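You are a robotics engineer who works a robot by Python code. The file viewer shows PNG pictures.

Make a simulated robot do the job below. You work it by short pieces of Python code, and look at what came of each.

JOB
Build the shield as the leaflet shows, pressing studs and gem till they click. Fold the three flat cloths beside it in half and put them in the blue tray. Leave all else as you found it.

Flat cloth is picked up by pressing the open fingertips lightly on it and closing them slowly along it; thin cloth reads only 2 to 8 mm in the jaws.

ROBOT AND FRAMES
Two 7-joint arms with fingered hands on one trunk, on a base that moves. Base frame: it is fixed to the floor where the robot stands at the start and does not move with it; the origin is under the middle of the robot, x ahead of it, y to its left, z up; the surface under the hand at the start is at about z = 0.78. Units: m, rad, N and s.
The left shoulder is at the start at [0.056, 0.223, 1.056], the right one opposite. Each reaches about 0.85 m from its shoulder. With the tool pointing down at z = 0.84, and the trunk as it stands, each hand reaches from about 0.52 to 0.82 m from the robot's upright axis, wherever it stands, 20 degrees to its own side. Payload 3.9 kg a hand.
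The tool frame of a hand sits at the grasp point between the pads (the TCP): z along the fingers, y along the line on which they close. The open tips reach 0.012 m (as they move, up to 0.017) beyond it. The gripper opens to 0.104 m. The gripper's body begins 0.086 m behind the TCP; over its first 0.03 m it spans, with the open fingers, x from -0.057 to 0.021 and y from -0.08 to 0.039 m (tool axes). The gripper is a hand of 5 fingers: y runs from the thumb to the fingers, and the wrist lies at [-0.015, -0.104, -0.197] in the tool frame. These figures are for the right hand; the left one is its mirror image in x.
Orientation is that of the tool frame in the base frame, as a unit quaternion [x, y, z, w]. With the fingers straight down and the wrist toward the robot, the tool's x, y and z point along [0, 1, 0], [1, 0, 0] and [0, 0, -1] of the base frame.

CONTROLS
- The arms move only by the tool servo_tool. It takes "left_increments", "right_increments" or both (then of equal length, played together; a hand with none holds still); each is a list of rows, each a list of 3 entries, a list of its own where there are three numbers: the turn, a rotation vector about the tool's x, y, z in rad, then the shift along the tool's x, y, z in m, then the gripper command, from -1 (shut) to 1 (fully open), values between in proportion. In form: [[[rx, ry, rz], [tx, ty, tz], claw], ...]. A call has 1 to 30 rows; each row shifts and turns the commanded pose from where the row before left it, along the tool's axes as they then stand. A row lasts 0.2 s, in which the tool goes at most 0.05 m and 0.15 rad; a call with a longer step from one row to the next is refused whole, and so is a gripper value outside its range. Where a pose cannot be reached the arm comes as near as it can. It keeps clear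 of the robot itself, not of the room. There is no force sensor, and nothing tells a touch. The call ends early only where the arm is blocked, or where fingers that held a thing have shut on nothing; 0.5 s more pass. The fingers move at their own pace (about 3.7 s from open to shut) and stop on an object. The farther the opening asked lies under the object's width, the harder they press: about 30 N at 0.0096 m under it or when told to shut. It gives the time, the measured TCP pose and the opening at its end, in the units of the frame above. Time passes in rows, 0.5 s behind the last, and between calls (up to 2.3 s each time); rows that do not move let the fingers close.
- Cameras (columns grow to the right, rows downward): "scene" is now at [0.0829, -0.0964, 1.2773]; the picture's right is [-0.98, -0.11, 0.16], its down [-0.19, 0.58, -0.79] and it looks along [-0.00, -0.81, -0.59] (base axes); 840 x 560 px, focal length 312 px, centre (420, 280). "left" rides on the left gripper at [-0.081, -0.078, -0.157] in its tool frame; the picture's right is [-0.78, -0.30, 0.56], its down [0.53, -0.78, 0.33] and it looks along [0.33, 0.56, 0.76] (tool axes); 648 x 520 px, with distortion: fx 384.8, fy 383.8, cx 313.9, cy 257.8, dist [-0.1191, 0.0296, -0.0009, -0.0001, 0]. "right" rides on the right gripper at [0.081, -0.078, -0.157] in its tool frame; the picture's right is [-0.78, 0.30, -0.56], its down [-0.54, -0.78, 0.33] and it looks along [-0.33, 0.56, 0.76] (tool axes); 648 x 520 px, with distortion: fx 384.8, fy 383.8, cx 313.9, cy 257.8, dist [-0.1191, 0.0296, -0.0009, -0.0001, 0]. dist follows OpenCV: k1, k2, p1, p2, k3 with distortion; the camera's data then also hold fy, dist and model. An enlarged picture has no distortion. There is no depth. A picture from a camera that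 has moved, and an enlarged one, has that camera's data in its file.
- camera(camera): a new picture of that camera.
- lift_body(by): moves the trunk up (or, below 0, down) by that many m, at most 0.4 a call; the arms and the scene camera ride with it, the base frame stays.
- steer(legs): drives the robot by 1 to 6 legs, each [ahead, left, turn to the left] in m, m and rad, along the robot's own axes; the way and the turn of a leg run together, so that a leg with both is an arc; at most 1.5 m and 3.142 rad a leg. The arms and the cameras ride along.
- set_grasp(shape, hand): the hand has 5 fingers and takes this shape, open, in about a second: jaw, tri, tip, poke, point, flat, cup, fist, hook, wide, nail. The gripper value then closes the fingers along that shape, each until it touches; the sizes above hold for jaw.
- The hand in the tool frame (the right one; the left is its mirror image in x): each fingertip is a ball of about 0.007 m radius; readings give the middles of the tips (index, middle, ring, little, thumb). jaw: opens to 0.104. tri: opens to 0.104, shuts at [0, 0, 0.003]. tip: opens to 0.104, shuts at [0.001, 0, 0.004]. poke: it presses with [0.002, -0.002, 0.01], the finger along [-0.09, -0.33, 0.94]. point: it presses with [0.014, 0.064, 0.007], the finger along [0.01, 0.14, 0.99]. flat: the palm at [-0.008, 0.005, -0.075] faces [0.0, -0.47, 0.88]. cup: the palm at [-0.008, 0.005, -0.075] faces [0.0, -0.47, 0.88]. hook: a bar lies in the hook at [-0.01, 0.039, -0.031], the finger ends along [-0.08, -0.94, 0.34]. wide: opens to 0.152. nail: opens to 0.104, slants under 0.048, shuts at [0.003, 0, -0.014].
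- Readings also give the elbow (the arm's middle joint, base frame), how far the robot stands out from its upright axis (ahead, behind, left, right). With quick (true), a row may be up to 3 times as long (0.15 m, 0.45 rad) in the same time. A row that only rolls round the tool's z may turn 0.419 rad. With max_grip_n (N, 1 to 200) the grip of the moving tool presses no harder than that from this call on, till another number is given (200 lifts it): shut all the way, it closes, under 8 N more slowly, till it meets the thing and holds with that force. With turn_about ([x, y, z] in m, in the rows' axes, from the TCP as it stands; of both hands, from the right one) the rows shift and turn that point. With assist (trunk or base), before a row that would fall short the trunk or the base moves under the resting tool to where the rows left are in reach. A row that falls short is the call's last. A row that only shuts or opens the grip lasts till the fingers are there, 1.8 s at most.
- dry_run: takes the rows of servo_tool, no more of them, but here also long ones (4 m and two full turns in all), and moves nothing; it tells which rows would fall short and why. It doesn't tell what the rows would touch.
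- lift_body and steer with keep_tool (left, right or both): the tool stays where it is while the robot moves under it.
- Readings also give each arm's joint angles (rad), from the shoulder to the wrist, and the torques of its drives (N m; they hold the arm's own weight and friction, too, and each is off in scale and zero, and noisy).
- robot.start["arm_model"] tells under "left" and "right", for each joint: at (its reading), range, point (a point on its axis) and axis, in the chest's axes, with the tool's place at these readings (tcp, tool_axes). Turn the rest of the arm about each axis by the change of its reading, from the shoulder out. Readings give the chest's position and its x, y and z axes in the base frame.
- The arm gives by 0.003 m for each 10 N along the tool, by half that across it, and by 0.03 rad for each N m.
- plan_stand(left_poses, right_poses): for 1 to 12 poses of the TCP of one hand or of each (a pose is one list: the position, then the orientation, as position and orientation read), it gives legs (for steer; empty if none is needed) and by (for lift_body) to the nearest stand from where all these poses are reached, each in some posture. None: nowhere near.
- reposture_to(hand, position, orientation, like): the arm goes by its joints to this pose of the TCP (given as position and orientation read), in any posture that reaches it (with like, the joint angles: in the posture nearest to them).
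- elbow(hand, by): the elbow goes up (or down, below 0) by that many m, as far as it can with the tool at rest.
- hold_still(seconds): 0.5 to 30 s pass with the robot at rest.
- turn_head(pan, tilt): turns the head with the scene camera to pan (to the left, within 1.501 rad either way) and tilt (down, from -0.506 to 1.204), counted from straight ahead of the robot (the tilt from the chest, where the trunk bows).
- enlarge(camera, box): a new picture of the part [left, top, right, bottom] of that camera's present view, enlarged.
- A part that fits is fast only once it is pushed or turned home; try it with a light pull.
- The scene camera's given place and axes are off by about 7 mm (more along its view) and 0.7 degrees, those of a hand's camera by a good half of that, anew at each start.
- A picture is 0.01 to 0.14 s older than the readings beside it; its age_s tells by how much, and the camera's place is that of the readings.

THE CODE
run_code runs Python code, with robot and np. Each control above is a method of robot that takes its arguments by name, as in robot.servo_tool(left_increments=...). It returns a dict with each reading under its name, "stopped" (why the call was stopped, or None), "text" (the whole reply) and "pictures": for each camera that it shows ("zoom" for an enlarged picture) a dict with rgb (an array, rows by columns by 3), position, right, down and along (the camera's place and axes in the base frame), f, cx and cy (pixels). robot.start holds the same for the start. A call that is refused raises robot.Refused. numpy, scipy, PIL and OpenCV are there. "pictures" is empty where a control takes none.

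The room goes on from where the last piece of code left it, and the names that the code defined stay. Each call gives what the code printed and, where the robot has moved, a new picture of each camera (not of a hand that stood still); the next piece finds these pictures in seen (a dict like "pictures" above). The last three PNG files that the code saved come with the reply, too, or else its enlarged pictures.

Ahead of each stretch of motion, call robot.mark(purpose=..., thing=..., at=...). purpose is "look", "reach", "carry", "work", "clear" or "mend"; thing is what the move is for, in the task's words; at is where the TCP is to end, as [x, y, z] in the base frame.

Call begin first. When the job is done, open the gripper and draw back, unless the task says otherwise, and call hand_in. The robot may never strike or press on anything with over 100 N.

Request:
begin()

```text
The code runs in /workdir/runs/start0.
time: 0.0
left_position: [0.4989, -0.0669, 0.9931]
left_orientation: [0.707, 0.707, 0.0, -0.001]
left_grip_width: 0.1038
left_shape: jaw
left_fingertips: [[-0.0066, 0.058, 0.0031], [0.0116, 0.0591, 0.004], [0.0275, 0.0606, 0.0], [0.043, 0.0573, -0.0181], [0.0006, -0.0591, 0.0022]]
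left_joint angles: [1.981, 0.136, -1.422, 1.66, 1.187, -1.688, 1.471]
left_joint torques: [11.52, 0.46, 4.5, -0.59, -0.61, 0.21, -0.13]
left_elbow: [0.372, 0.248, 1.14]
right_position: [0.3057, -0.4133, 0.9366]
right_orientation: [0.708, 0.706, 0.001, -0.001]
right_grip_width: 0.1038
right_shape: jaw
right_fingertips: [[0.0065, 0.0585, 0.003], [-0.0116, 0.0587, 0.0047], [-0.0284, 0.0587, -0.0003], [-0.0421, 0.0566, -0.0192], [-0.0001, -0.0595, 0.002]]
right_joint angles: [0.778, 2.452, -0.799, 2.417, 1.918, -0.468, 0.251]
right_joint torques: [1.7, 7.78, 3.92, -3.77, -0.15, 0.7, 0.03]
right_elbow: [-0.074, -0.443, 1.263]
trunk travel left (down, up): [-0.18, 0.212]
robot x, y, heading: [-0.0014, 0.0036, -0.003]
stands out: [0.58, 0.42, 0.3, 0.52]
chest position: [0.0169, -0.002, 1.0617]
chest axes: [[0.9871, 0.0003, -0.1602], [0.0, 1.0, 0.0019], [0.1602, -0.0019, 0.9871]]
head pan, tilt: [-1.457, 0.618]
at 0 s; pictures: scene, right, left
```

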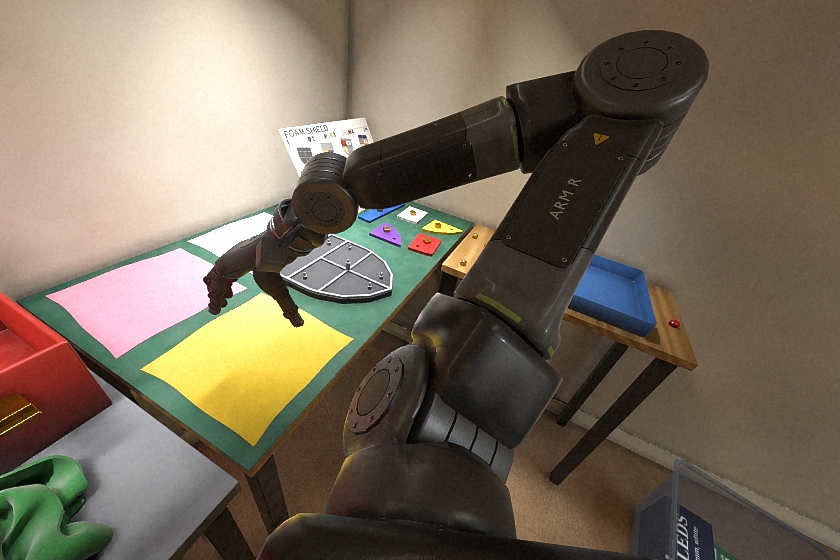

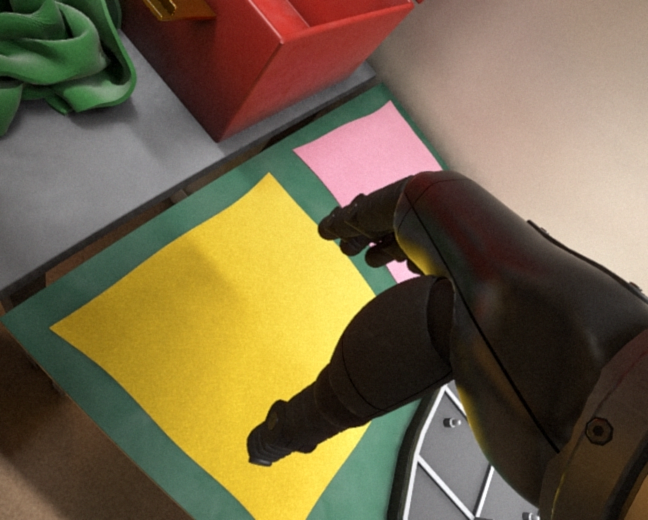

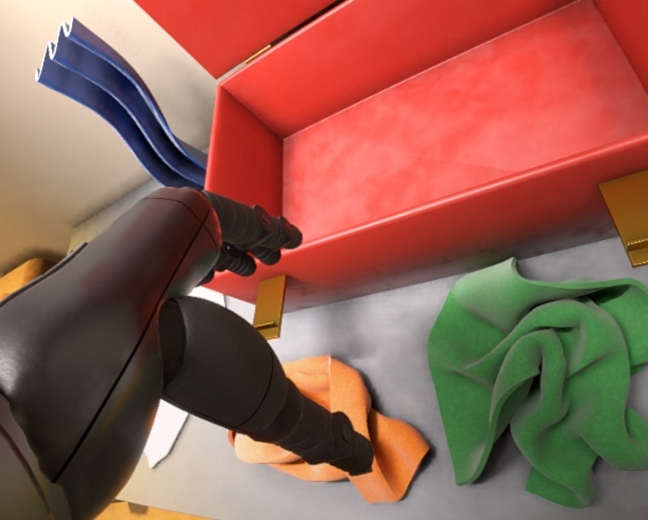

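```python
import json, os
from PIL import Image
print(os.getcwd())
for k,v in robot.start.items():
    if k not in ('pictures','text'): print(k, v)
for k,p in robot.start['pictures'].items():
    print(k, {a:b for a,b in p.items() if a!='rgb'})
r=robot.enlarge(camera='scene', box=[260,105,400,198])
print(r['text'])
r=robot.enlarge(camera='scene', box=[270,170,510,330])
```

```text
/workdir/runs/start0
stopped None
time 0.0
left_position [0.4989, -0.0669, 0.9931]
left_orientation [0.707, 0.707, 0.0, -0.001]
left_grip_width 0.1038
left_shape jaw
left_fingertips [[-0.0066, 0.058, 0.0031], [0.0116, 0.0591, 0.004], [0.0275, 0.0606, 0.0], [0.043, 0.0573, -0.0181], [0.0006, -0.0591, 0.0022]]
left_joint angles [1.981, 0.136, -1.422, 1.66, 1.187, -1.688, 1.471]
left_joint torques [11.52, 0.46, 4.5, -0.59, -0.61, 0.21, -0.13]
left_elbow [0.372, 0.248, 1.14]
right_position [0.3057, -0.4133, 0.9366]
right_orientation [0.708, 0.706, 0.001, -0.001]
right_grip_width 0.1038
right_shape jaw
right_fingertips [[0.0065, 0.0585, 0.003], [-0.0116, 0.0587, 0.0047], [-0.0284, 0.0587, -0.0003], [-0.0421, 0.0566, -0.0192], [-0.0001, -0.0595, 0.002]]
right_joint angles [0.778, 2.452, -0.799, 2.417, 1.918, -0.468, 0.251]
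right_joint torques [1.7, 7.78, 3.92, -3.77, -0.15, 0.7, 0.03]
right_elbow [-0.074, -0.443, 1.263]
trunk travel left (down, up) [-0.18, 0.212]
robot x, y, heading [-0.0014, 0.0036, -0.003]
stands out [0.58, 0.42, 0.3, 0.52]
chest position [0.0169, -0.002, 1.0617]
chest axes [[0.9871, 0.0003, -0.1602], [0.0, 1.0, 0.0019], [0.1602, -0.0019, 0.9871]]
head pan, tilt [-1.457, 0.618]
arm_model {'left': {'at': [1.98112, 0.13631, -1.42297, 1.65911, 1.1863, -1.68791, 1.47131], 'range': [[-1.15192, 2.96706], [-0.40143, 2.56563], [-2.56563, 2.56563], [0.03491, 2.51327], [-2.86234, 2.86234], [-2.00713, 2.00713], [-3.00197, 3.00197]], 'point': [[0.0394, 0.1555, 0.0003], [0.0394, 0.225, 0.0001], [0.1287, 0.2384, 0.039], [0.3383, 0.2501, 0.1335], [0.3549, 0.1555, 0.1567], [0.3515, -0.0476, 0.1886], [0.3912, -0.0477, 0.1505]], 'axis': [[-0.0003, -1.0, 0.0019], [-0.3994, 0.0018, 0.9168], [-0.9083, -0.1364, -0.3954], [0.4134, -0.1478, -0.8985], [0.0163, 0.9878, -0.1549], [-0.689, -0.1012, -0.7177], [-0.7216, 0.0022, 0.6923]], 'slides': [False, False, False, False, False, False, False], 'tcp': [0.4861, -0.0631, 0.0105], 'tool_axes': [[0.0003, 1.0, -0.0029], [0.9872, 0.0002, 0.1596], [0.1596, -0.0029, -0.9872]]}, 'right': {'at': [0.77824, 2.45166, -0.79971, 2.41641, 1.91847, -0.46827, 0.2508], 'range': [[-1.15192, 2.96706], [-0.40143, 2.56563], [-2.56563, 2.56563], [0.03491, 2.51327], [-2.86234, 2.86234], [-2.00713, 2.00713], [-3.00197, 3.00197]], 'point': [[0.0393, -0.1515, 0.0008], [0.0393, -0.2211, 0.001], [-0.014, -0.2835, 0.055], [-0.1219, -0.4402, 0.1845], [-0.0252, -0.4464, 0.1651], [0.1695, -0.4241, 0.103], [0.2092, -0.4243, 0.0649]], 'axis': [[-0.0003, -1.0, 0.0019], [-0.7118, -0.0011, -0.7024], [-0.5419, -0.6353, 0.5502], [0.1991, 0.539, 0.8184], [0.9471, 0.1086, -0.3019], [0.1688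, -0.969, 0.1807], [0.722, -0.0033, -0.6919]], 'slides': [False, False, False, False, False, False, False], 'tcp': [0.3043, -0.4098, -0.075], 'tool_axes': [[0.0031, 1.0, -0.0015], [0.9871, -0.0028, 0.1602], [0.1602, -0.002, -0.9871]]}}
scene {'position': array([ 0.0829, -0.0964,  1.2773]), 'right': array([-0.9808, -0.1127,  0.159 ]), 'down': array([-0.1949,  0.5769, -0.7932]), 'along': array([-0.0024, -0.809 , -0.5878]), 'f': 312.1, 'cx': 420.0, 'cy': 280.0, 'age_s': 0.019}
right {'position': array([ 0.2283, -0.3318,  1.0946]), 'right': array([ 0.293 , -0.7781,  0.5556]), 'down': array([-0.779 , -0.5313, -0.3331]), 'along': array([ 0.5544, -0.3352, -0.7618]), 'f': 384.8, 'cx': 313.9, 'cy': 257.8, 'fy': 383.8, 'dist': array([-1.191e-01,  2.960e-02, -9.000e-04, -1.000e-04,  0.000e+00]), 'model': 'radial', 'age_s': 0.047}
left {'position': array([ 0.4211, -0.1482,  1.1499]), 'right': array([-0.297 , -0.7756, -0.5569]), 'down': array([-0.7766,  0.5356, -0.3317]), 'along': array([ 0.5555,  0.334 , -0.7615]), 'f': 384.8, 'cx': 313.9, 'cy': 257.8, 'fy': 383.8, 'dist': array([-1.191e-01,  2.960e-02, -9.000e-04, -1.000e-04,  0.000e+00]), 'model': 'radial', 'age_s': 0.026}
6.00 times; it has an f, cx and cy of its own
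at 0 s; pictures: 002_zoom.png, 003_zoom.png
```

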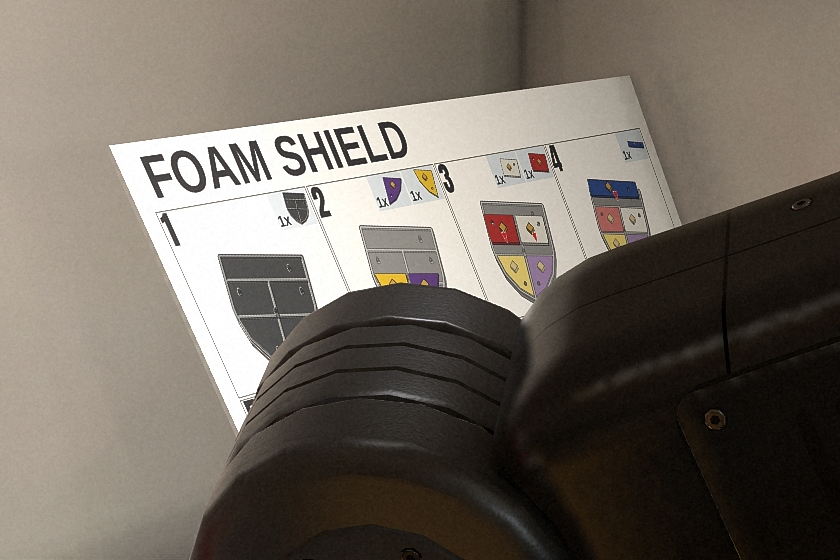

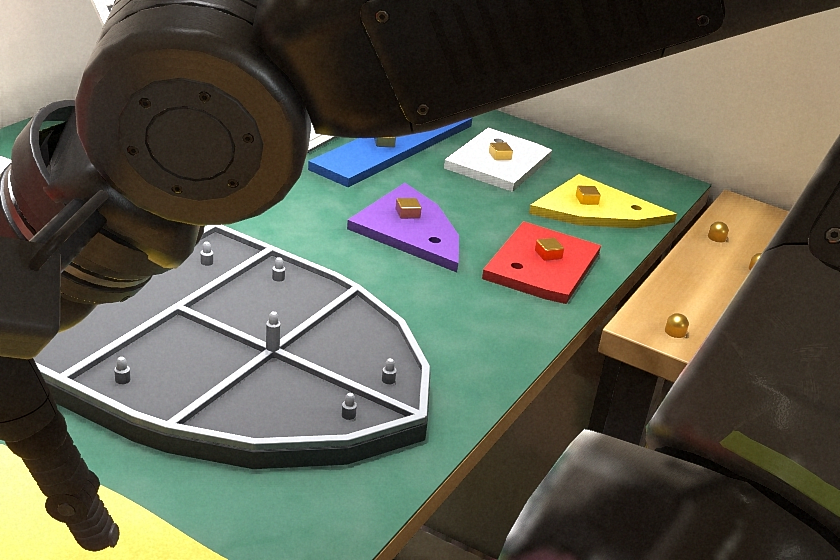

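```python
import cv2
from scipy.spatial.transform import Rotation as Rot
np.set_printoptions(precision=4, suppress=True, linewidth=160)
def ray(p,u,v):
    if 'dist' in p and p.get('dist') is not None:
        K=np.array([[p['f'],0,p['cx']],[0,p.get('fy',p['f']),p['cy']],[0,0,1]])
        x,y=cv2.undistortPointsIter(np.array([[[u,v]]],float),K,np.array(p['dist']),None,None,(3,100,1e-9))[0,0]
    else:
        x=(u-p['cx'])/p['f']; y=(v-p['cy'])/p.get('fy',p['f'])
    d=np.array(p['right'])*x+np.array(p['down'])*y+np.array(p['along'])
    return np.array(p['position']), d/np.linalg.norm(d)
def hit(p,u,v,z):
    o,d=ray(p,u,v); return o+d*(z-o[2])/d[2]
def proj(p,X):
    X=np.atleast_2d(X)-np.array(p['position'])
    c=np.stack([X@p['right'],X@p['down'],X@p['along']],1)
    x=c[:,0]/c[:,2]; y=c[:,1]/c[:,2]
    if 'dist' in p and p.get('dist') is not None:
        k1,k2,p1,p2,k3=p['dist']; r2=x*x+y*y; s=1+k1*r2+k2*r2*r2+k3*r2**3
        x,y=x*s+2*p1*x*y+p2*(r2+2*x*x), y*s+p1*(r2+2*y*y)+2*p2*x*y
    return np.stack([x*p['f']+p['cx'],y*p.get('fy',p['f'])+p['cy']],1)
def tri(obs):
    A=np.zeros((3,3));b=np.zeros(3)
    for p,u,v in obs:
        o,d=ray(p,u,v);M=np.eye(3)-np.outer(d,d);A+=M;b+=M@o
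    X=np.linalg.solve(A,b)
    res=[]
    for p,u,v in obs:
        o,d=ray(p,u,v);res.append(np.linalg.norm(np.cross(X-o,d)))
    return X,np.array(res)
S0=robot.start['pictures']['scene'];R0=robot.start['pictures']['right'];L0=robot.start['pictures']['left']
print('yellow corner',tri([(S0,141,370),(R0,269,172)]))
print('yellow corner',tri([(S0,254,445),(R0,50,327)]))
print('pink corner',tri([(S0,117,358),(R0,293,150)]))
print('pink corner',tri([(S0,46,296),(R0,390,100)]))
for n,(u,v) in dict(tabA=(248,470),tabB=(16,301),tabC=(474,223),y1=(141,370),y2=(254,445),y3=(353,339),p1=(117,358),p2=(46,296),p3=(180,249),p4=(247,288),w1=(187,241),w2=(265,212),shield=(348,270),side1=(442,265),side2=(697,366),tray=(643,335),gem=(674,323),red=(425,245),yel=(441,228),wh=(412,214),pur=(386,235),leaf=(290,185)).items():
    print(n,hit(S0,u,v,0.78))
```

```text
yellow corner (array([ 0.5192, -0.3837,  0.7732]), array([0.0046, 0.0046]))
yellow corner (array([ 0.2758, -0.2993,  0.7768]), array([0.0021, 0.0021]))
pink corner (array([ 0.5687, -0.3951,  0.7762]), array([0.0042, 0.0042]))
pink corner (array([ 0.7894, -0.4898,  0.7857]), array([0.0058, 0.0058]))
tabA [ 0.263  -0.2663  0.78  ]
tabB [ 0.8192 -0.4629  0.78  ]
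tabC [-0.0805 -1.2143  0.78  ]
y1 [ 0.5073 -0.3775  0.78  ]
y2 [ 0.2725 -0.2987  0.78  ]
y3 [ 0.1933 -0.5318  0.78  ]
p1 [ 0.5594 -0.3901  0.78  ]
p2 [ 0.789  -0.4877  0.78  ]
p3 [ 0.6904 -0.7106  0.78  ]
p4 [ 0.4659 -0.619   0.78  ]
w1 [ 0.7004 -0.7489  0.78  ]
w2 [ 0.6136 -0.9811  0.78  ]
shield [ 0.2739 -0.7617  0.78  ]
side1 [ 0.0255 -0.8765  0.78  ]
side2 [-0.6098 -0.6571  0.78  ]
tray [-0.5145 -0.7345  0.78  ]
gem [-0.642  -0.8158  0.78  ]
red [ 0.0867 -0.9737  0.78  ]
yel [ 0.0428 -1.1165  0.78  ]
wh [ 0.1579 -1.1846  0.78  ]
pur [ 0.2172 -0.988   0.78  ]
leaf [ 0.6439 -1.2266  0.78  ]
at 0 s; pictures: none, as the robot has not moved
```

```python
def save(p,name):
    Image.fromarray(p['rgb']).save(name)
robot.mark(purpose='look',thing='tables and floor around the robot',at=[0.3057,-0.4133,0.9366])
r=robot.turn_head(pan=-0.6,tilt=0.75)
print(r['text'])
S1=r['pictures']['scene'] if 'scene' in r['pictures'] else robot.camera(camera='scene')['pictures']['scene']
```

```text
time: 1.6
left_position: [0.4994, -0.067, 0.9932]
left_orientation: [0.707, 0.707, 0.0, -0.001]
left_grip_width: 0.1038
left_shape: jaw
left_fingertips: [[-0.0066, 0.058, 0.0031], [0.0116, 0.0591, 0.004], [0.0275, 0.0606, 0.0], [0.043, 0.0573, -0.0181], [0.0006, -0.0591, 0.0022]]
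left_joint angles: [1.981, 0.136, -1.422, 1.656, 1.187, -1.688, 1.47]
left_joint torques: [11.49, 0.32, 4.43, -0.29, -0.61, 0.24, -0.13]
left_elbow: [0.372, 0.248, 1.14]
right_position: [0.306, -0.4134, 0.9364]
right_orientation: [0.708, 0.706, 0.001, -0.002]
right_grip_width: 0.1038
right_shape: jaw
right_fingertips: [[0.0065, 0.0585, 0.003], [-0.0116, 0.0587, 0.0047], [-0.0284, 0.0587, -0.0003], [-0.0421, 0.0566, -0.0192], [-0.0001, -0.0595, 0.002]]
right_joint angles: [0.777, 2.45, -0.799, 2.416, 1.92, -0.469, 0.251]
right_joint torques: [1.65, 7.85, 4.1, -3.69, -0.15, 0.72, 0.04]
right_elbow: [-0.073, -0.443, 1.262]
trunk travel left (down, up): [-0.18, 0.212]
robot x, y, heading: [-0.0014, 0.0036, -0.003]
stands out: [0.58, 0.42, 0.3, 0.52]
chest position: [0.0169, -0.002, 1.0617]
chest axes: [[0.9871, 0.0003, -0.1603], [0.0, 1.0, 0.0019], [0.1603, -0.0019, 0.9871]]
head pan, tilt: [-0.6, 0.749]
at 2 s; pictures: scene
```

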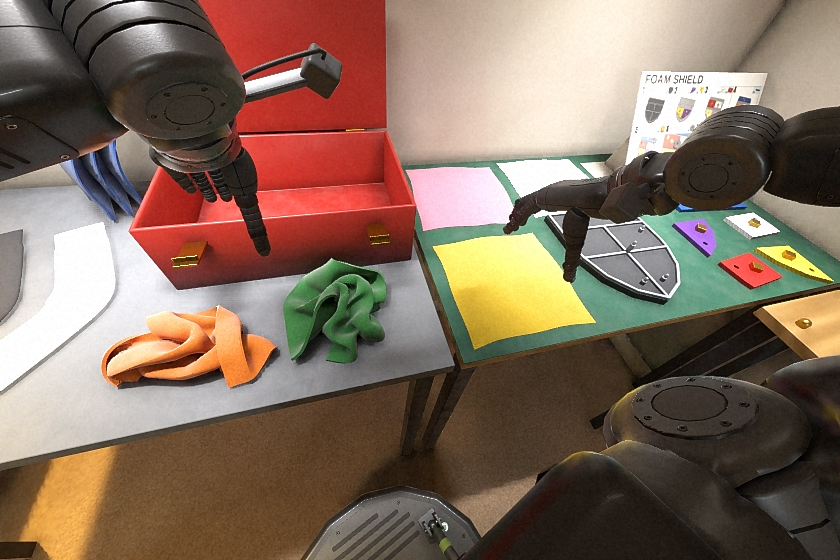

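```python
print({a:b for a,b in S1.items() if a!='rgb'})
Z1=robot.enlarge(camera='scene', box=[615,60,795,180])['pictures']['zoom']
Z2=robot.enlarge(camera='scene', box=[390,140,720,360])['pictures']['zoom']
Z3=robot.enlarge(camera='scene', box=[630,190,840,330])['pictures']['zoom']
```

```text
{'position': array([ 0.1429, -0.0526,  1.2554]), 'right': array([-0.5576, -0.8253,  0.089 ]), 'down': array([-0.6722,  0.3861, -0.6317]), 'along': array([ 0.487 , -0.4121, -0.7701]), 'f': 312.1, 'cx': 420.0, 'cy': 280.0, 'age_s': 0.028}
at 2 s; pictures: 007_zoom.png, 008_zoom.png, 009_zoom.png
```

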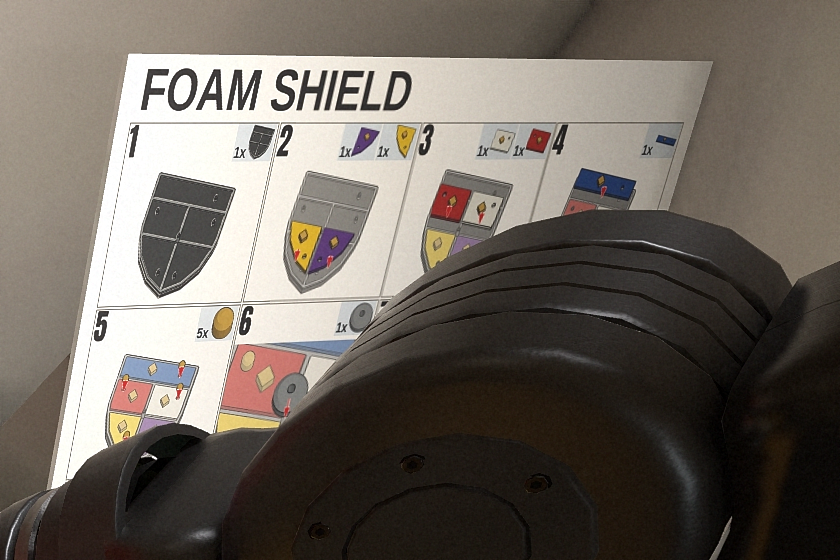

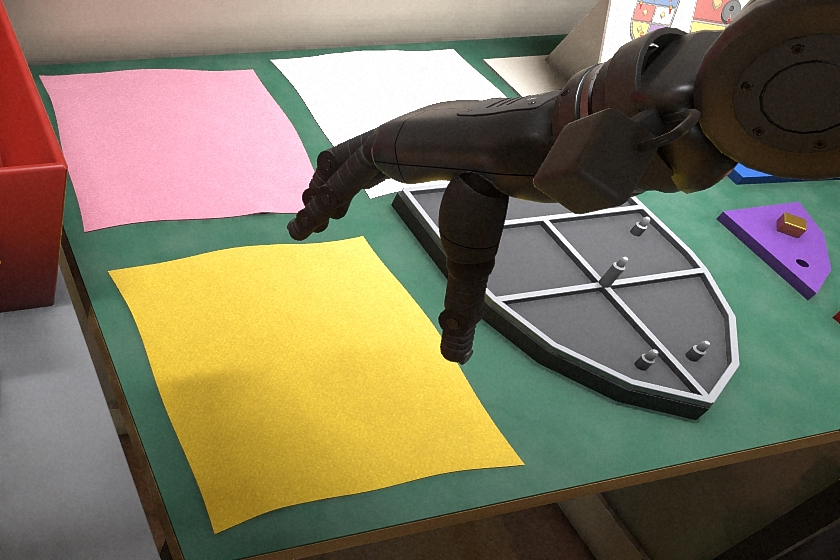

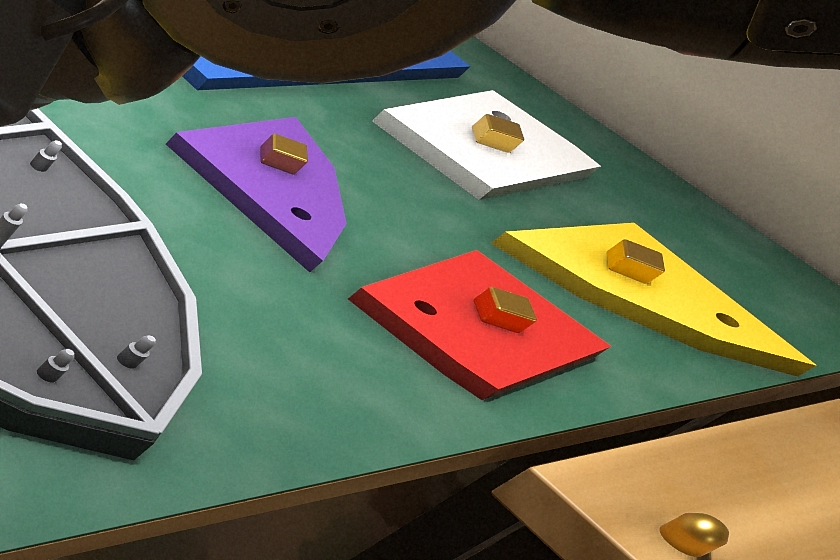

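```python
zt=0.778
pts=dict(tabA=(463,364),tabR=(838,282),tabfarL=(403,166),tabfar2=(610,154),y1=(433,246),y2=(474,349),y3=(596,322),y4=(533,233),p1=(424,231),p2=(405,170),p3=(490,167),w1=(496,163),w2=(569,159),w4=(535,218),tip=(668,303),gray1=(455,365),gray2=(0,462),sidec=(763,305))
P={}
for n,(u,v) in pts.items():
    P[n]=hit(S1,u,v,zt);print(n,P[n])
print(tri([(S0,442,265),(S1,762.5,306.5)]))
print(tri([(S0,463.5,262.5),(S1,803.5,322.5)]))
print(tri([(S0,353,339),(S1,596,322)]))
print(tri([(S0,141,370),(S1,433,246),(R0,269,172)]))
d=P['tabR']-P['tabA'];print(np.degrees(np.arctan2(d[1],d[0])))
```

```text
tabA [ 0.2609 -0.2697  0.778 ]
tabR [-0.0496 -1.1569  0.778 ]
tabfarL [ 0.8121 -0.4984  0.778 ]
tabfar2 [ 0.5768 -1.1613  0.778 ]
y1 [ 0.5104 -0.3869  0.778 ]
y2 [ 0.272  -0.3032  0.778 ]
y3 [ 0.1916 -0.5422  0.778 ]
y4 [ 0.4299 -0.6238  0.778 ]
p1 [ 0.5601 -0.3971  0.778 ]
p2 [ 0.7925 -0.4926  0.778 ]
p3 [ 0.6971 -0.7274  0.778 ]
w1 [ 0.7058 -0.7597  0.778 ]
w2 [ 0.619  -0.9979  0.778 ]
w4 [ 0.4668 -0.6713  0.778 ]
tip [ 0.1393 -0.7178  0.778 ]
gray1 [ 0.2665 -0.2572  0.778 ]
gray2 [0.4637 0.2979 0.778 ]
sidec [ 0.0243 -0.9033  0.778 ]
(array([ 0.0319, -0.8197,  0.8192]), array([0.0033, 0.0033]))
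(array([-0.031 , -0.869 ,  0.8096]), array([0.0023, 0.0023]))
(array([ 0.1868, -0.5033,  0.8143]), array([0.0015, 0.0015]))
(array([ 0.5078, -0.3806,  0.7846]), array([0.0053, 0.003 , 0.0055]))
-109.28708109918068
at 2 s; pictures: none, as the robot has not moved
```

```python
TH=np.radians(-19.5); TA=np.array([0.261,-0.27])
ea=np.array([np.cos(TH),np.sin(TH),0]); eb=np.array([-np.sin(TH),np.cos(TH),0]); ez=np.array([0,0,1.])
def T(X):
    X=np.asarray(X,float); d=X-np.array([TA[0],TA[1],0]); return np.stack([d@ea,d@eb,X[...,2]],-1)
def W(a,b,z): return np.array([TA[0],TA[1],0])+a*ea+b*eb+z*ez
for n,(u,v,z) in dict(leg1=(555,484,0),leg2=(562,426,0),box_b=(634,512,0),box_t=(680,461,0.2),box_t2=(680,461,0.3),box_t3=(840,515,0.3),wall=(610,430,0),wall2=(675,465,0),legA=(275,530,0.4)).items(): print(n,T(hit(S0,u,v,z)))
for n,(u,v,z) in dict(legA=(431,450,0),legG=(407,455,0),basefront=(400,487,0.25),basefront2=(400,487,0.4),base3=(480,530,0.3),base4=(305,558,0.3),rb1=(178,288,zt),rb2=(410,260,zt),sl=(594,425,0),rl=(640,378,0)).items(): print(n,T(hit(S1,u,v,z)),hit(S1,u,v,z))
print('red top',T(tri([(S1,415,205),(R0,281,42)])[0]), T(tri([(S1,410,260),(R0,219,142)])[0]))
print('robot',T([0,0,0]))
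Z4=robot.enlarge(camera='scene', box=[240,360,660,560])['pictures']['zoom']
```

```text
leg1 [-0.6713 -0.6813  0.    ]
leg2 [-0.675  -0.9573  0.    ]
box_b [-0.9671 -0.7385  0.    ]
box_t [-1.0371 -0.8927  0.2   ]
box_t2 [-0.9618 -0.8001  0.3   ]
box_t3 [-1.4427 -0.8886  0.3   ]
wall [-0.8892 -1.0634  0.    ]
wall2 [-1.1616 -1.0435  0.    ]
legA [ 0.0301 -0.0165  0.4   ]
legA [ 0.011  -0.0422  0.    ] [ 0.2573 -0.3135  0.    ]
legG [0.0159 0.0459 0.    ] [ 0.2913 -0.232   0.    ]
basefront [-0.0939  0.1053  0.25  ] [ 0.2076 -0.1394  0.25  ]
basefront2 [-0.1074  0.1143  0.4   ] [ 0.198  -0.1264  0.4   ]
base3 [-0.2311 -0.0617  0.3   ] [ 0.0225 -0.251   0.3   ]
base4 [-0.1772  0.343   0.3   ] [0.2085 0.1125 0.3   ]
rb1 [0.2465 0.4587 0.778 ] [0.6464 0.0801 0.778 ]
rb2 [0.242  0.0326 0.778 ] [ 0.5    -0.3201  0.778 ]
sl [-0.0565 -0.6994  0.    ] [-0.0257 -0.9104  0.    ]
rl [ 0.0668 -1.0288  0.    ] [-0.0194 -1.2621  0.    ]
red top [0.241  0.0334 0.9222] [0.2471 0.0326 0.7801]
robot [-0.3362  0.1674  0.    ]
at 2 s; pictures: 010_zoom.png
```

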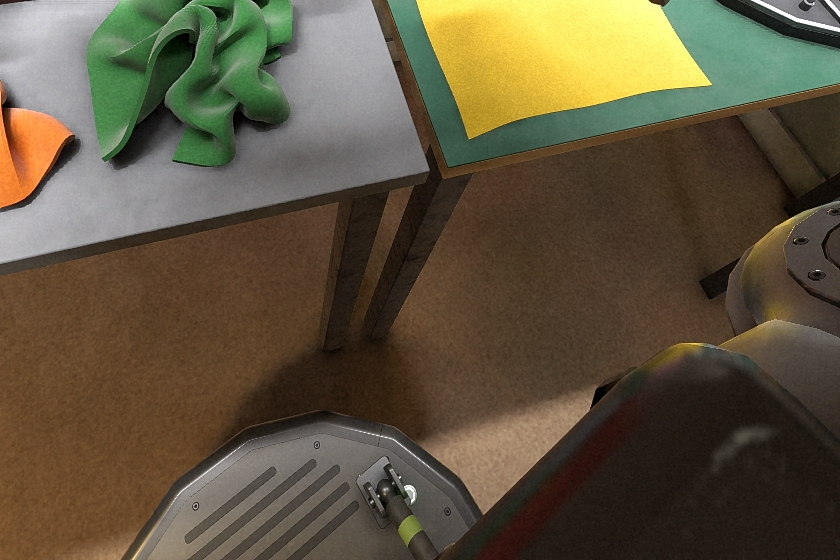

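```python
from scipy.optimize import least_squares
AM=robot.start['arm_model']
def chestT(r):
    M=np.eye(4); M[:3,:3]=np.array(r['chest axes']).T; M[:3,3]=r['chest position']; return M
def fk(side,q,C,full=False):
    m=AM[side]; M=np.eye(4); pts=[]
    for i in range(7):
        p=np.array(m['point'][i]); a=np.array(m['axis'][i]); a=a/np.linalg.norm(a)
        pts.append((C@M@np.r_[p,1])[:3])
        Rm=Rot.from_rotvec(a*(q[i]-m['at'][i])).as_matrix()
        G=np.eye(4);G[:3,:3]=Rm;G[:3,3]=p-Rm@p
        M=M@G
    E=np.eye(4);E[:3,:3]=Rot.from_matrix(np.array(m['tool_axes']).T).as_matrix();E[:3,3]=m['tcp']
    X=C@M@E
    return (X,np.array(pts)) if full else X
def ik(side,pos,Rm,C,q0,w=0.01,margin=0.03):
    rg=np.array(AM[side]['range']); lo=rg[:,0]+margin; hi=rg[:,1]-margin
    q0=np.clip(q0,lo+1e-4,hi-1e-4)
    def f(q):
        X=fk(side,q,C)
        return np.r_[X[:3,3]-pos,0.3*Rot.from_matrix(X[:3,:3]@Rm.T).as_rotvec(),w*0.1*(q-q0)]
    s=least_squares(f,q0,bounds=(lo,hi),max_nfev=60)
    return s.x,np.linalg.norm(s.fun[:6])
def Rdown(yaw):
    # tool z down, tool y (thumb->fingers) pointing along heading yaw
    y=np.array([np.cos(yaw),np.sin(yaw),0]);z=np.array([0,0,-1.]);x=np.cross(y,z)
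    return np.stack([x,y,z],1)
C0=chestT(robot.start)
for s in ('left','right'):
    X,p=fk(s,robot.start[s+'_joint angles'],C0,True);print(X[:3,3],robot.start[s+'_position']);print(p)
print(Rdown(0))
import time
t=time.time();print(ik('right',np.array([0.6,-0.2,0.8]),Rdown(0),C0,np.array(robot.start['right_joint angles'])),time.time()-t)
```

```text
[ 0.4979 -0.0653  0.9942] [0.4989, -0.0669, 0.9931]
[[ 0.0558  0.1535  1.056 ]
 [ 0.0558  0.223   1.0559]
 [ 0.1502  0.2363  1.08  ]
 [ 0.3722  0.2478  1.1397]
 [ 0.3922  0.1532  1.1599]
 [ 0.3937 -0.0499  1.1916]
 [ 0.4267 -0.05    1.1476]]
[ 0.3053 -0.4114  0.9382] [0.3057, -0.4133, 0.9366]
[[ 0.0558 -0.1535  1.0559]
 [ 0.0559 -0.2231  1.056 ]
 [ 0.0119 -0.2856  1.1177]
 [-0.0739 -0.4425  1.2626]
 [ 0.0185 -0.4486  1.228 ]
 [ 0.2007 -0.426   1.1355]
 [ 0.2338 -0.4261  1.0915]]
[[-0.  1.  0.]
 [ 1.  0.  0.]
 [ 0.  0. -1.]]
(array([-0.9865,  2.5356,  0.7563,  1.7118,  1.1047, -0.704 ,  1.4056]), np.float64(2.5043421317420226e-05)) 0.06399106979370117
at 2 s; pictures: none, as the robot has not moved
```

```python
def baseT(x,y,h):
    M=np.eye(4);M[:3,:3]=Rot.from_rotvec([0,0,h]).as_matrix();M[:2,3]=x,y;return M
B0=baseT(*robot.start['robot x, y, heading']); CL0=np.linalg.inv(B0)@C0
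def standC(a,b,hrel,CL=None):
    p=W(a,b,0);return baseT(p[0],p[1],TH+np.radians(hrel))@(CL0 if CL is None else CL)
seedsR=[np.array(robot.start['right_joint angles']),np.array([1.981,0.136,-1.422,1.66,1.187,-1.688,1.471]),np.array([0.6,0.6,0,1.5,1.0,0,0.]),np.array([1.2,1.0,-1,1.5,1.5,-1,1.])]
def reach(side,pos,Rm,C,seeds=seedsR):
    for s in seeds:
        q,e=ik(side,pos,Rm,C,s,margin=0.08)
        if e<1e-3: return q
    return None
tg=dict(red=(0.071,-0.722),yel=(0.077,-0.871),wh=(0.208,-0.897),pur=(0.198,-0.692),blue=(0.32,-0.8),tip=(0.09,-0.463),cen=(0.19,-0.463),top=(0.29,-0.463),stud=(-0.08,-0.72))
t=time.time()
for st in [(-0.30,-0.30,-10)]:
    C=standC(*st);print(st)
    for n,(a,b) in tg.items():
        print(n.ljust(6),' '.join(('%4d'%y if reach('right',W(a,b,0.80),Rdown(TH+np.radians(y)),C,seedsR[:3]) is not None else '   .') for y in range(-150,151,30)))
print(time.time()-t)
def pose(pos,Rm): return list(map(float,pos))+list(map(float,Rot.from_matrix(Rm).as_quat()))
r=robot.plan_stand(right_poses=[pose(W(a,b,0.80),Rdown(TH+np.radians(-20))) for a,b in tg.values()]);print(r['text'])
```

```text
(-0.3, -0.3, -10)
red       . -120  -90  -60  -30    0   30   60   90  120  150
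yel    -150 -120  -90  -60  -30    0   30   60   90  120  150
wh        . -120  -90  -60  -30    0   30    .    .    .    .
pur    -150 -120  -90  -60  -30    0   30   60   90  120  150
blue      .    .  -90  -60  -30    0   30    .    .    .    .
tip       .    .    .  -60  -30    0   30   60   90  120  150
cen       . -120  -90  -60  -30    0   30   60   90  120  150
top       .    .  -90  -60  -30    0   30   60   90    .    .
stud      .    .    .    .    .    .   30   60   90  120  150
10.444199800491333
legs: [[0.0, -0.525, 0.0]]
by: 0.2
at 2 s; pictures: scene
```

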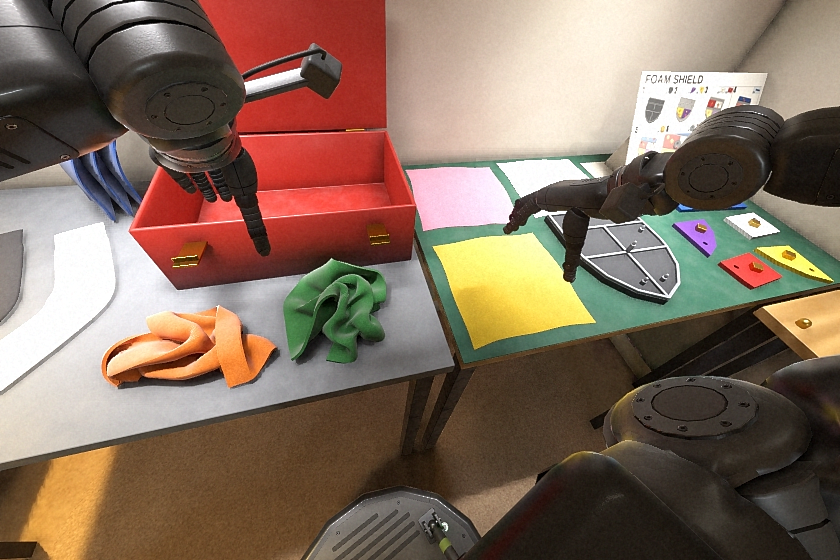

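```python
def CLlift(dz):
    M=CL0.copy();M[2,3]+=dz;return M
def fk_fast_setup():
    global _P,_A,_AT,_E,_RG
    _P={s:np.array(AM[s]['point']) for s in ('left','right')}
    _A={s:np.array(AM[s]['axis'])/np.linalg.norm(AM[s]['axis'],axis=1)[:,None] for s in ('left','right')}
    _AT={s:np.array(AM[s]['at']) for s in ('left','right')}
    _RG={s:np.array(AM[s]['range']) for s in ('left','right')}
    _E={}
    for s in ('left','right'):
        E=np.eye(4);E[:3,:3]=Rot.from_matrix(np.array(AM[s]['tool_axes']).T).as_matrix();E[:3,3]=AM[s]['tcp'];_E[s]=E
fk_fast_setup()
def skew(a): return np.array([[0,-a[2],a[1]],[a[2],0,-a[0]],[-a[1],a[0],0]])
_K={s:[skew(a) for a in _A[s]] for s in _A};_K2={s:[k@k for k in _K[s]] for s in _A}
def fkj(s,q,C):
    Rm=C[:3,:3].copy();t=C[:3,3].copy();P=np.zeros((7,3));A=np.zeros((7,3))
    for i in range(7):
        P[i]=Rm@_P[s][i]+t;A[i]=Rm@_A[s][i];d=q[i]-_AT[s][i]
        Rm=Rm@(np.eye(3)+np.sin(d)*_K[s][i]+(1-np.cos(d))*_K2[s][i]);t=P[i]-Rm@_P[s][i]
    p=Rm@_E[s][:3,3]+t;Ro=Rm@_E[s][:3,:3]
    J=np.r_[np.cross(A,p-P).T,A.T]
    return p,Ro,J,P
def ik2(s,pos,Rm,C,q0,it=60,null=0.15,margin=0.05):
    q=np.array(q0,float);lo=_RG[s][:,0]+margin;hi=_RG[s][:,1]-margin;mid=(lo+hi)/2;half=(hi-lo)/2
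    for k in range(it):
        p,Ro,J,P=fkj(s,q,C)
        e=np.r_[pos-p,0.3*Rot.from_matrix(Rm@Ro.T).as_rotvec()];J=J.copy();J[3:]*=0.3
        Ji=J.T@np.linalg.inv(J@J.T+1e-4*np.eye(6))
        g=-((q-mid)/half)**5/half*null*(k<it-10)
        dq=Ji@e+(np.eye(7)-Ji@J)@g
        n=np.abs(dq).max()
        if n>0.3:dq*=0.3/n
        q=np.clip(q+dq,lo,hi)
        if n<1e-4:break
    p,Ro,J,P=fkj(s,q,C)
    return q,np.linalg.norm(np.r_[pos-p,0.3*Rot.from_matrix(Rm@Ro.T).as_rotvec()]),min((q-_RG[s][:,0]).min(),(_RG[s][:,1]-q).min()),P
seed=np.array([0.8,1.2,-0.8,1.6,1.5,-0.8,0.5])
t=time.time()
for dz in (0.1,0.2):
  for st in [(-0.30,-0.32,-10),(-0.27,-0.33,-25)]:
    C=standC(*st,CLlift(dz));print(dz,st)
    for n,(a,b) in tg.items():
        o=[]
        for y in range(-90,121,30):
            q,e,m,P=ik2('right',W(a,b,0.80),Rdown(TH+np.radians(y)),C,seed)
            o.append('%4d:%.2f/%.2f'%(y,m,P[3][2]) if e<1e-3 else '       .      ')
        print(n.ljust(6),' '.join(o))
print(time.time()-t)
```

```text
0.1 (-0.3, -0.32, -10)
red     -90:0.09/1.05  -60:0.31/1.02  -30:0.33/1.05    0:0.41/1.09   30:0.58/1.09   60:0.79/1.05   90:0.60/1.04  120:0.35/1.05
yel     -90:0.34/1.05  -60:0.65/1.07  -30:0.67/1.11    0:0.82/1.12   30:0.96/1.08   60:0.68/1.05   90:0.34/1.05  120:0.15/1.07
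wh      -90:0.45/1.03  -60:0.75/1.03  -30:1.09/1.04    0:1.12/1.04   30:0.74/1.03        .              .              .      
pur     -90:0.11/1.03  -60:0.33/1.01  -30:0.69/1.01    0:0.77/1.02   30:0.94/1.02   60:0.83/1.01   90:0.51/1.03  120:0.24/1.05
blue    -90:0.37/1.05  -60:0.72/1.03  -30:1.00/1.02    0:0.87/1.02   30:0.34/1.05        .              .              .      
tip           .        -60:0.12/1.08  -30:0.08/0.94    0:0.31/0.95   30:0.35/0.97   60:0.49/0.98   90:0.69/0.99  120:0.59/1.00
cen     -90:0.13/1.08  -60:0.08/1.02  -30:0.29/0.97    0:0.63/0.97   30:0.70/0.98   60:0.88/0.99   90:0.76/1.00  120:0.49/1.02
top     -90:0.16/1.04  -60:0.26/1.01  -30:0.50/1.00    0:0.74/0.99   30:0.79/1.00   60:0.73/1.01   90:0.54/1.03        .      
stud          .              .              .          0:0.09/1.21   30:0.25/1.22   60:0.41/1.20   90:0.54/1.15  120:0.54/1.09
0.1 (-0.27, -0.33, -25)
red     -90:0.10/1.05  -60:0.26/0.99  -30:0.42/1.00    0:0.48/1.01   30:0.65/1.02   60:0.83/1.01   90:0.54/1.02  120:0.33/1.05
yel     -90:0.28/1.02  -60:0.61/1.02  -30:0.74/1.03    0:0.88/1.04   30:0.96/1.02   60:0.60/1.03   90:0.31/1.05  120:0.11/1.07
wh      -90:0.47/1.02  -60:0.74/1.02  -30:1.03/1.02    0:0.99/1.02   30:0.53/1.04        .              .              .      
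pur     -90:0.11/1.01  -60:0.34/0.99  -30:0.67/0.99    0:0.88/0.99   30:1.02/1.00   60:0.78/1.01   90:0.48/1.03        .      
blue          .        -60:0.53/1.04  -30:0.69/1.03    0:0.63/1.03        .              .              .              .      
tip     -90:0.06/1.10  -60:0.07/1.05  -30:0.11/0.92    0:0.41/0.93   30:0.45/0.95   60:0.60/0.96   90:0.78/0.98  120:0.57/1.01
cen     -90:0.07/1.06  -60:0.08/0.99  -30:0.33/0.97    0:0.62/0.96   30:0.70/0.97   60:0.67/0.99   90:0.55/1.00  120:0.36/1.04
top           .        -60:0.09/1.03  -30:0.29/1.01    0:0.43/1.00   30:0.48/1.01   60:0.39/1.02        .              .      
stud          .              .              .          0:0.12/1.12   30:0.28/1.12   60:0.46/1.08   90:0.60/1.04  120:0.40/1.04
0.2 (-0.3, -0.32, -10)
red     -90:0.17/1.05  -60:0.48/1.06  -30:0.56/1.10    0:0.63/1.13   30:0.79/1.13   60:1.00/1.10   90:0.69/1.09  120:0.45/1.10
yel     -90:0.50/1.09  -60:0.86/1.12  -30:0.88/1.15    0:1.03/1.16   30:1.01/1.11   60:0.73/1.10   90:0.40/1.11        .      
wh      -90:0.67/1.08  -60:0.96/1.09  -30:1.05/1.10    0:0.85/1.09        .              .              .              .      
pur     -90:0.25/1.05  -60:0.51/1.05  -30:0.88/1.06    0:0.98/1.08   30:1.16/1.08   60:0.94/1.07   90:0.58/1.09        .      
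blue          .        -60:0.50/1.10  -30:0.69/1.09    0:0.48/1.10        .              .              .              .      
tip           .              .        -30:0.34/0.97    0:0.53/1.00   30:0.57/1.03   60:0.71/1.04   90:0.90/1.04  120:0.66/1.06
cen           .        -60:0.20/1.01  -30:0.49/1.01    0:0.84/1.02   30:0.91/1.04   60:0.90/1.05   90:0.77/1.06  120:0.56/1.08
top           .        -60:0.32/1.07  -30:0.52/1.05    0:0.66/1.05   30:0.71/1.06   60:0.62/1.07        .              .      
stud    -90:0.16/1.08  -60:0.25/1.12  -30:0.26/1.18    0:0.35/1.22   30:0.49/1.23   60:0.63/1.21   90:0.76/1.16  120:0.63/1.13
0.2 (-0.27, -0.33, -25)
red     -90:0.14/1.02  -60:0.45/1.02  -30:0.64/1.05    0:0.70/1.07   30:0.87/1.08   60:0.94/1.07   90:0.62/1.08  120:0.40/1.10
yel     -90:0.45/1.06  -60:0.80/1.07  -30:0.95/1.09    0:1.10/1.10   30:1.07/1.08   60:0.68/1.09        .              .      
wh      -90:0.56/1.09  -60:0.86/1.08  -30:0.91/1.08    0:0.68/1.08        .              .              .              .      
pur     -90:0.29/1.04  -60:0.53/1.03  -30:0.86/1.04    0:0.95/1.05   30:0.93/1.06   60:0.79/1.07        .              .      
blue          .              .        -30:0.31/1.11        .              .              .              .              .      
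tip           .        -60:0.10/0.95  -30:0.38/0.96    0:0.63/0.98   30:0.67/1.01   60:0.81/1.02   90:0.73/1.04  120:0.58/1.06
cen     -90:0.08/1.05  -60:0.26/1.02  -30:0.44/1.01    0:0.58/1.01   30:0.65/1.03   60:0.61/1.05   90:0.46/1.06  120:0.18/1.10
top           .              .        -30:0.21/1.06    0:0.36/1.06   30:0.39/1.07   60:0.23/1.09        .              .      
stud    -90:0.09/1.02  -60:0.30/1.06  -30:0.29/1.11    0:0.37/1.14   30:0.51/1.15   60:0.67/1.12   90:0.76/1.10  120:0.51/1.10
3.0255985260009766
at 2 s; pictures: none, as the robot has not moved
```

```python
robot.mark(purpose='reach',thing='shield parts',at=[0.306,-0.413,1.086])
r=robot.lift_body(by=0.15)
def brief(r):
    for k in ('time','stopped','left_position','left_orientation','left_grip_width','left_joint angles','right_position','right_orientation','right_grip_width','right_joint angles','right_joint torques','right_elbow','robot x, y, heading','stands out','chest position','trunk travel left (down, up)'):
        if k in r: print(k,r[k])
brief(r);print(r['chest axes'])
LAST=r
CL1=np.linalg.inv(baseT(*r['robot x, y, heading']))@chestT(r);print(CL1)
for st in [(-0.30,-0.32,-10),(-0.32,-0.33,-12)]:
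    C=standC(*st,CL1);print(st)
    for n,(a,b) in tg.items():
        o=[]
        for y in range(-90,121,30):
            q,e,m,P=ik2('right',W(a,b,0.80),Rdown(TH+np.radians(y)),C,seed)
            o.append('%4d:%.2f/%.2f'%(y,m,P[3][2]) if e<1e-3 else '       .      ')
        print(n.ljust(6),' '.join(o))
```

```text
time 4.0
stopped None
left_position [0.4991, -0.0674, 1.1425]
left_orientation [0.707, 0.707, 0.001, 0.001]
left_grip_width 0.1038
left_joint angles [1.518, 0.031, -1.086, 1.525, 0.792, -1.876, 1.185]
right_position [0.3059, -0.4131, 1.086]
right_orientation [0.708, 0.706, 0.002, 0.001]
right_grip_width 0.1038
right_joint angles [0.705, 2.164, -0.731, 2.342, 1.621, -0.7, 0.51]
right_joint torques [3.64, 9.14, 5.21, -2.82, -0.2, 0.65, -0.01]
right_elbow [-0.084, -0.502, 1.358]
robot x, y, heading [-0.0014, 0.0036, -0.003]
stands out [0.58, 0.35, 0.29, 0.58]
chest position [-0.0253, -0.0027, 1.2157]
trunk travel left (down, up) [-0.33, 0.062]
[[0.9999, 0.0001, -0.0153], [0.0, 1.0, 0.0022], [0.0153, -0.0022, 0.9999]]
[[ 0.9999 -0.003   0.0153 -0.0239]
 [ 0.0031  1.     -0.0022 -0.0064]
 [-0.0153  0.0022  0.9999  1.2157]
 [ 0.      0.      0.      1.    ]]
(-0.3, -0.32, -10)
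red     -90:0.16/1.05  -60:0.45/1.05  -30:0.59/1.07    0:0.66/1.10   30:0.83/1.10   60:0.98/1.07   90:0.61/1.07  120:0.36/1.08
yel     -90:0.46/1.07  -60:0.82/1.09  -30:0.92/1.11    0:1.07/1.12   30:1.06/1.08   60:0.66/1.07        .              .      
wh      -90:0.58/1.07  -60:0.90/1.07  -30:0.93/1.07    0:0.69/1.07        .              .              .              .      
pur     -90:0.26/1.04  -60:0.51/1.04  -30:0.85/1.04    0:1.06/1.05   30:1.18/1.05   60:0.85/1.05   90:0.14/1.10        .      
blue          .              .        -30:0.36/1.09        .              .              .              .              .      
tip     -90:0.08/1.08        .        -30:0.30/0.98    0:0.55/0.99   30:0.60/1.01   60:0.76/1.02   90:0.87/1.03  120:0.60/1.04
cen     -90:0.07/1.04  -60:0.22/1.02  -30:0.49/1.01    0:0.82/1.01   30:0.90/1.02   60:0.86/1.03   90:0.71/1.05  120:0.47/1.08
top           .        -60:0.24/1.07  -30:0.48/1.04    0:0.62/1.04   30:0.65/1.05   60:0.51/1.07        .              .      
stud    -90:0.11/1.06  -60:0.22/1.10  -30:0.21/1.15    0:0.31/1.20   30:0.46/1.20   60:0.63/1.17   90:0.78/1.12  120:0.52/1.10
(-0.32, -0.33, -12)
red     -90:0.16/1.04  -60:0.43/1.04  -30:0.66/1.06    0:0.73/1.08   30:0.90/1.08   60:0.93/1.06   90:0.58/1.06  120:0.34/1.08
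yel     -90:0.44/1.06  -60:0.78/1.07  -30:0.99/1.09    0:1.13/1.09   30:1.06/1.07   60:0.63/1.07        .              .      
wh            .        -60:0.73/1.07  -30:0.79/1.07    0:0.50/1.08        .              .              .              .      
pur     -90:0.32/1.05  -60:0.54/1.04  -30:0.87/1.04    0:1.10/1.05   30:1.06/1.05   60:0.70/1.06        .              .      
blue          .              .              .              .              .              .              .              .      
tip     -90:0.06/1.07  -60:0.05/0.99  -30:0.33/0.98    0:0.65/0.99   30:0.70/1.01   60:0.87/1.02   90:0.85/1.03  120:0.58/1.05
cen     -90:0.18/1.05  -60:0.29/1.03  -30:0.54/1.01    0:0.73/1.02   30:0.79/1.03   60:0.74/1.04   90:0.57/1.06        .      
top           .              .        -30:0.33/1.06    0:0.49/1.05   30:0.50/1.06        .              .              .      
stud    -90:0.07/1.05  -60:0.27/1.07  -30:0.25/1.12    0:0.34/1.16   30:0.49/1.17   60:0.67/1.14   90:0.79/1.09  120:0.49/1.09
at 4 s; pictures: scene, right, left
```

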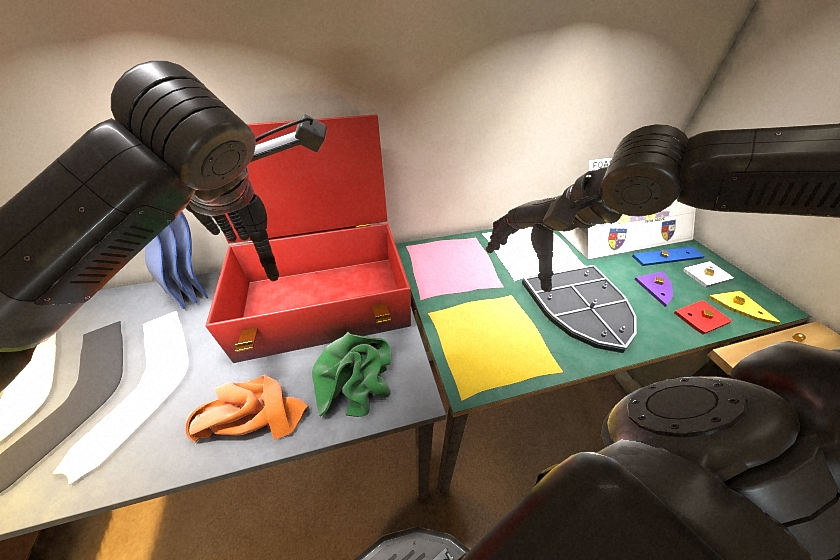

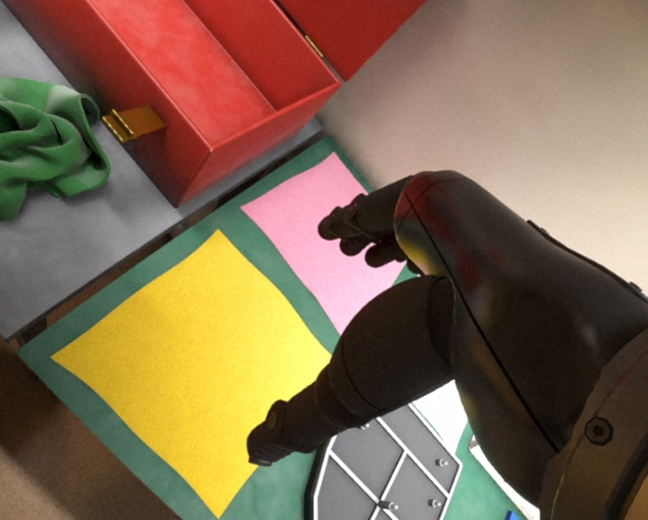

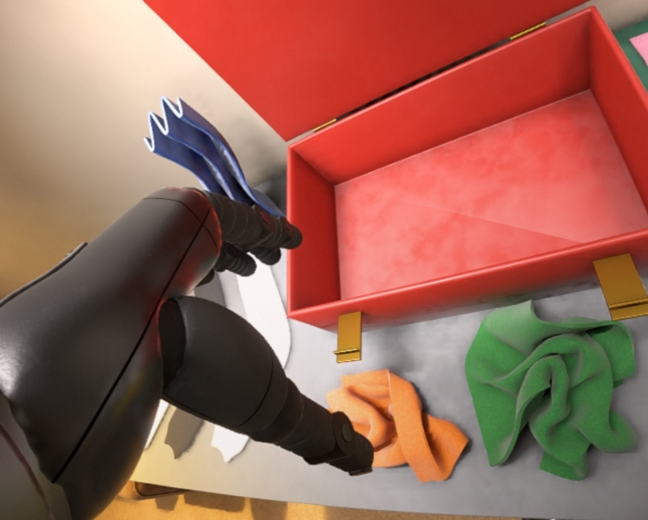

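```python
S2=seen['scene'];R2=seen['right']
Z5=robot.enlarge(camera='scene', box=[570,180,710,273])['pictures']['zoom']
Z6=robot.enlarge(camera='scene', box=[620,235,800,355])['pictures']['zoom']
Z7=robot.enlarge(camera='scene', box=[510,255,660,355])['pictures']['zoom']
```

```text
at 4 s; pictures: 015_zoom.png, 016_zoom.png, 017_zoom.png
```

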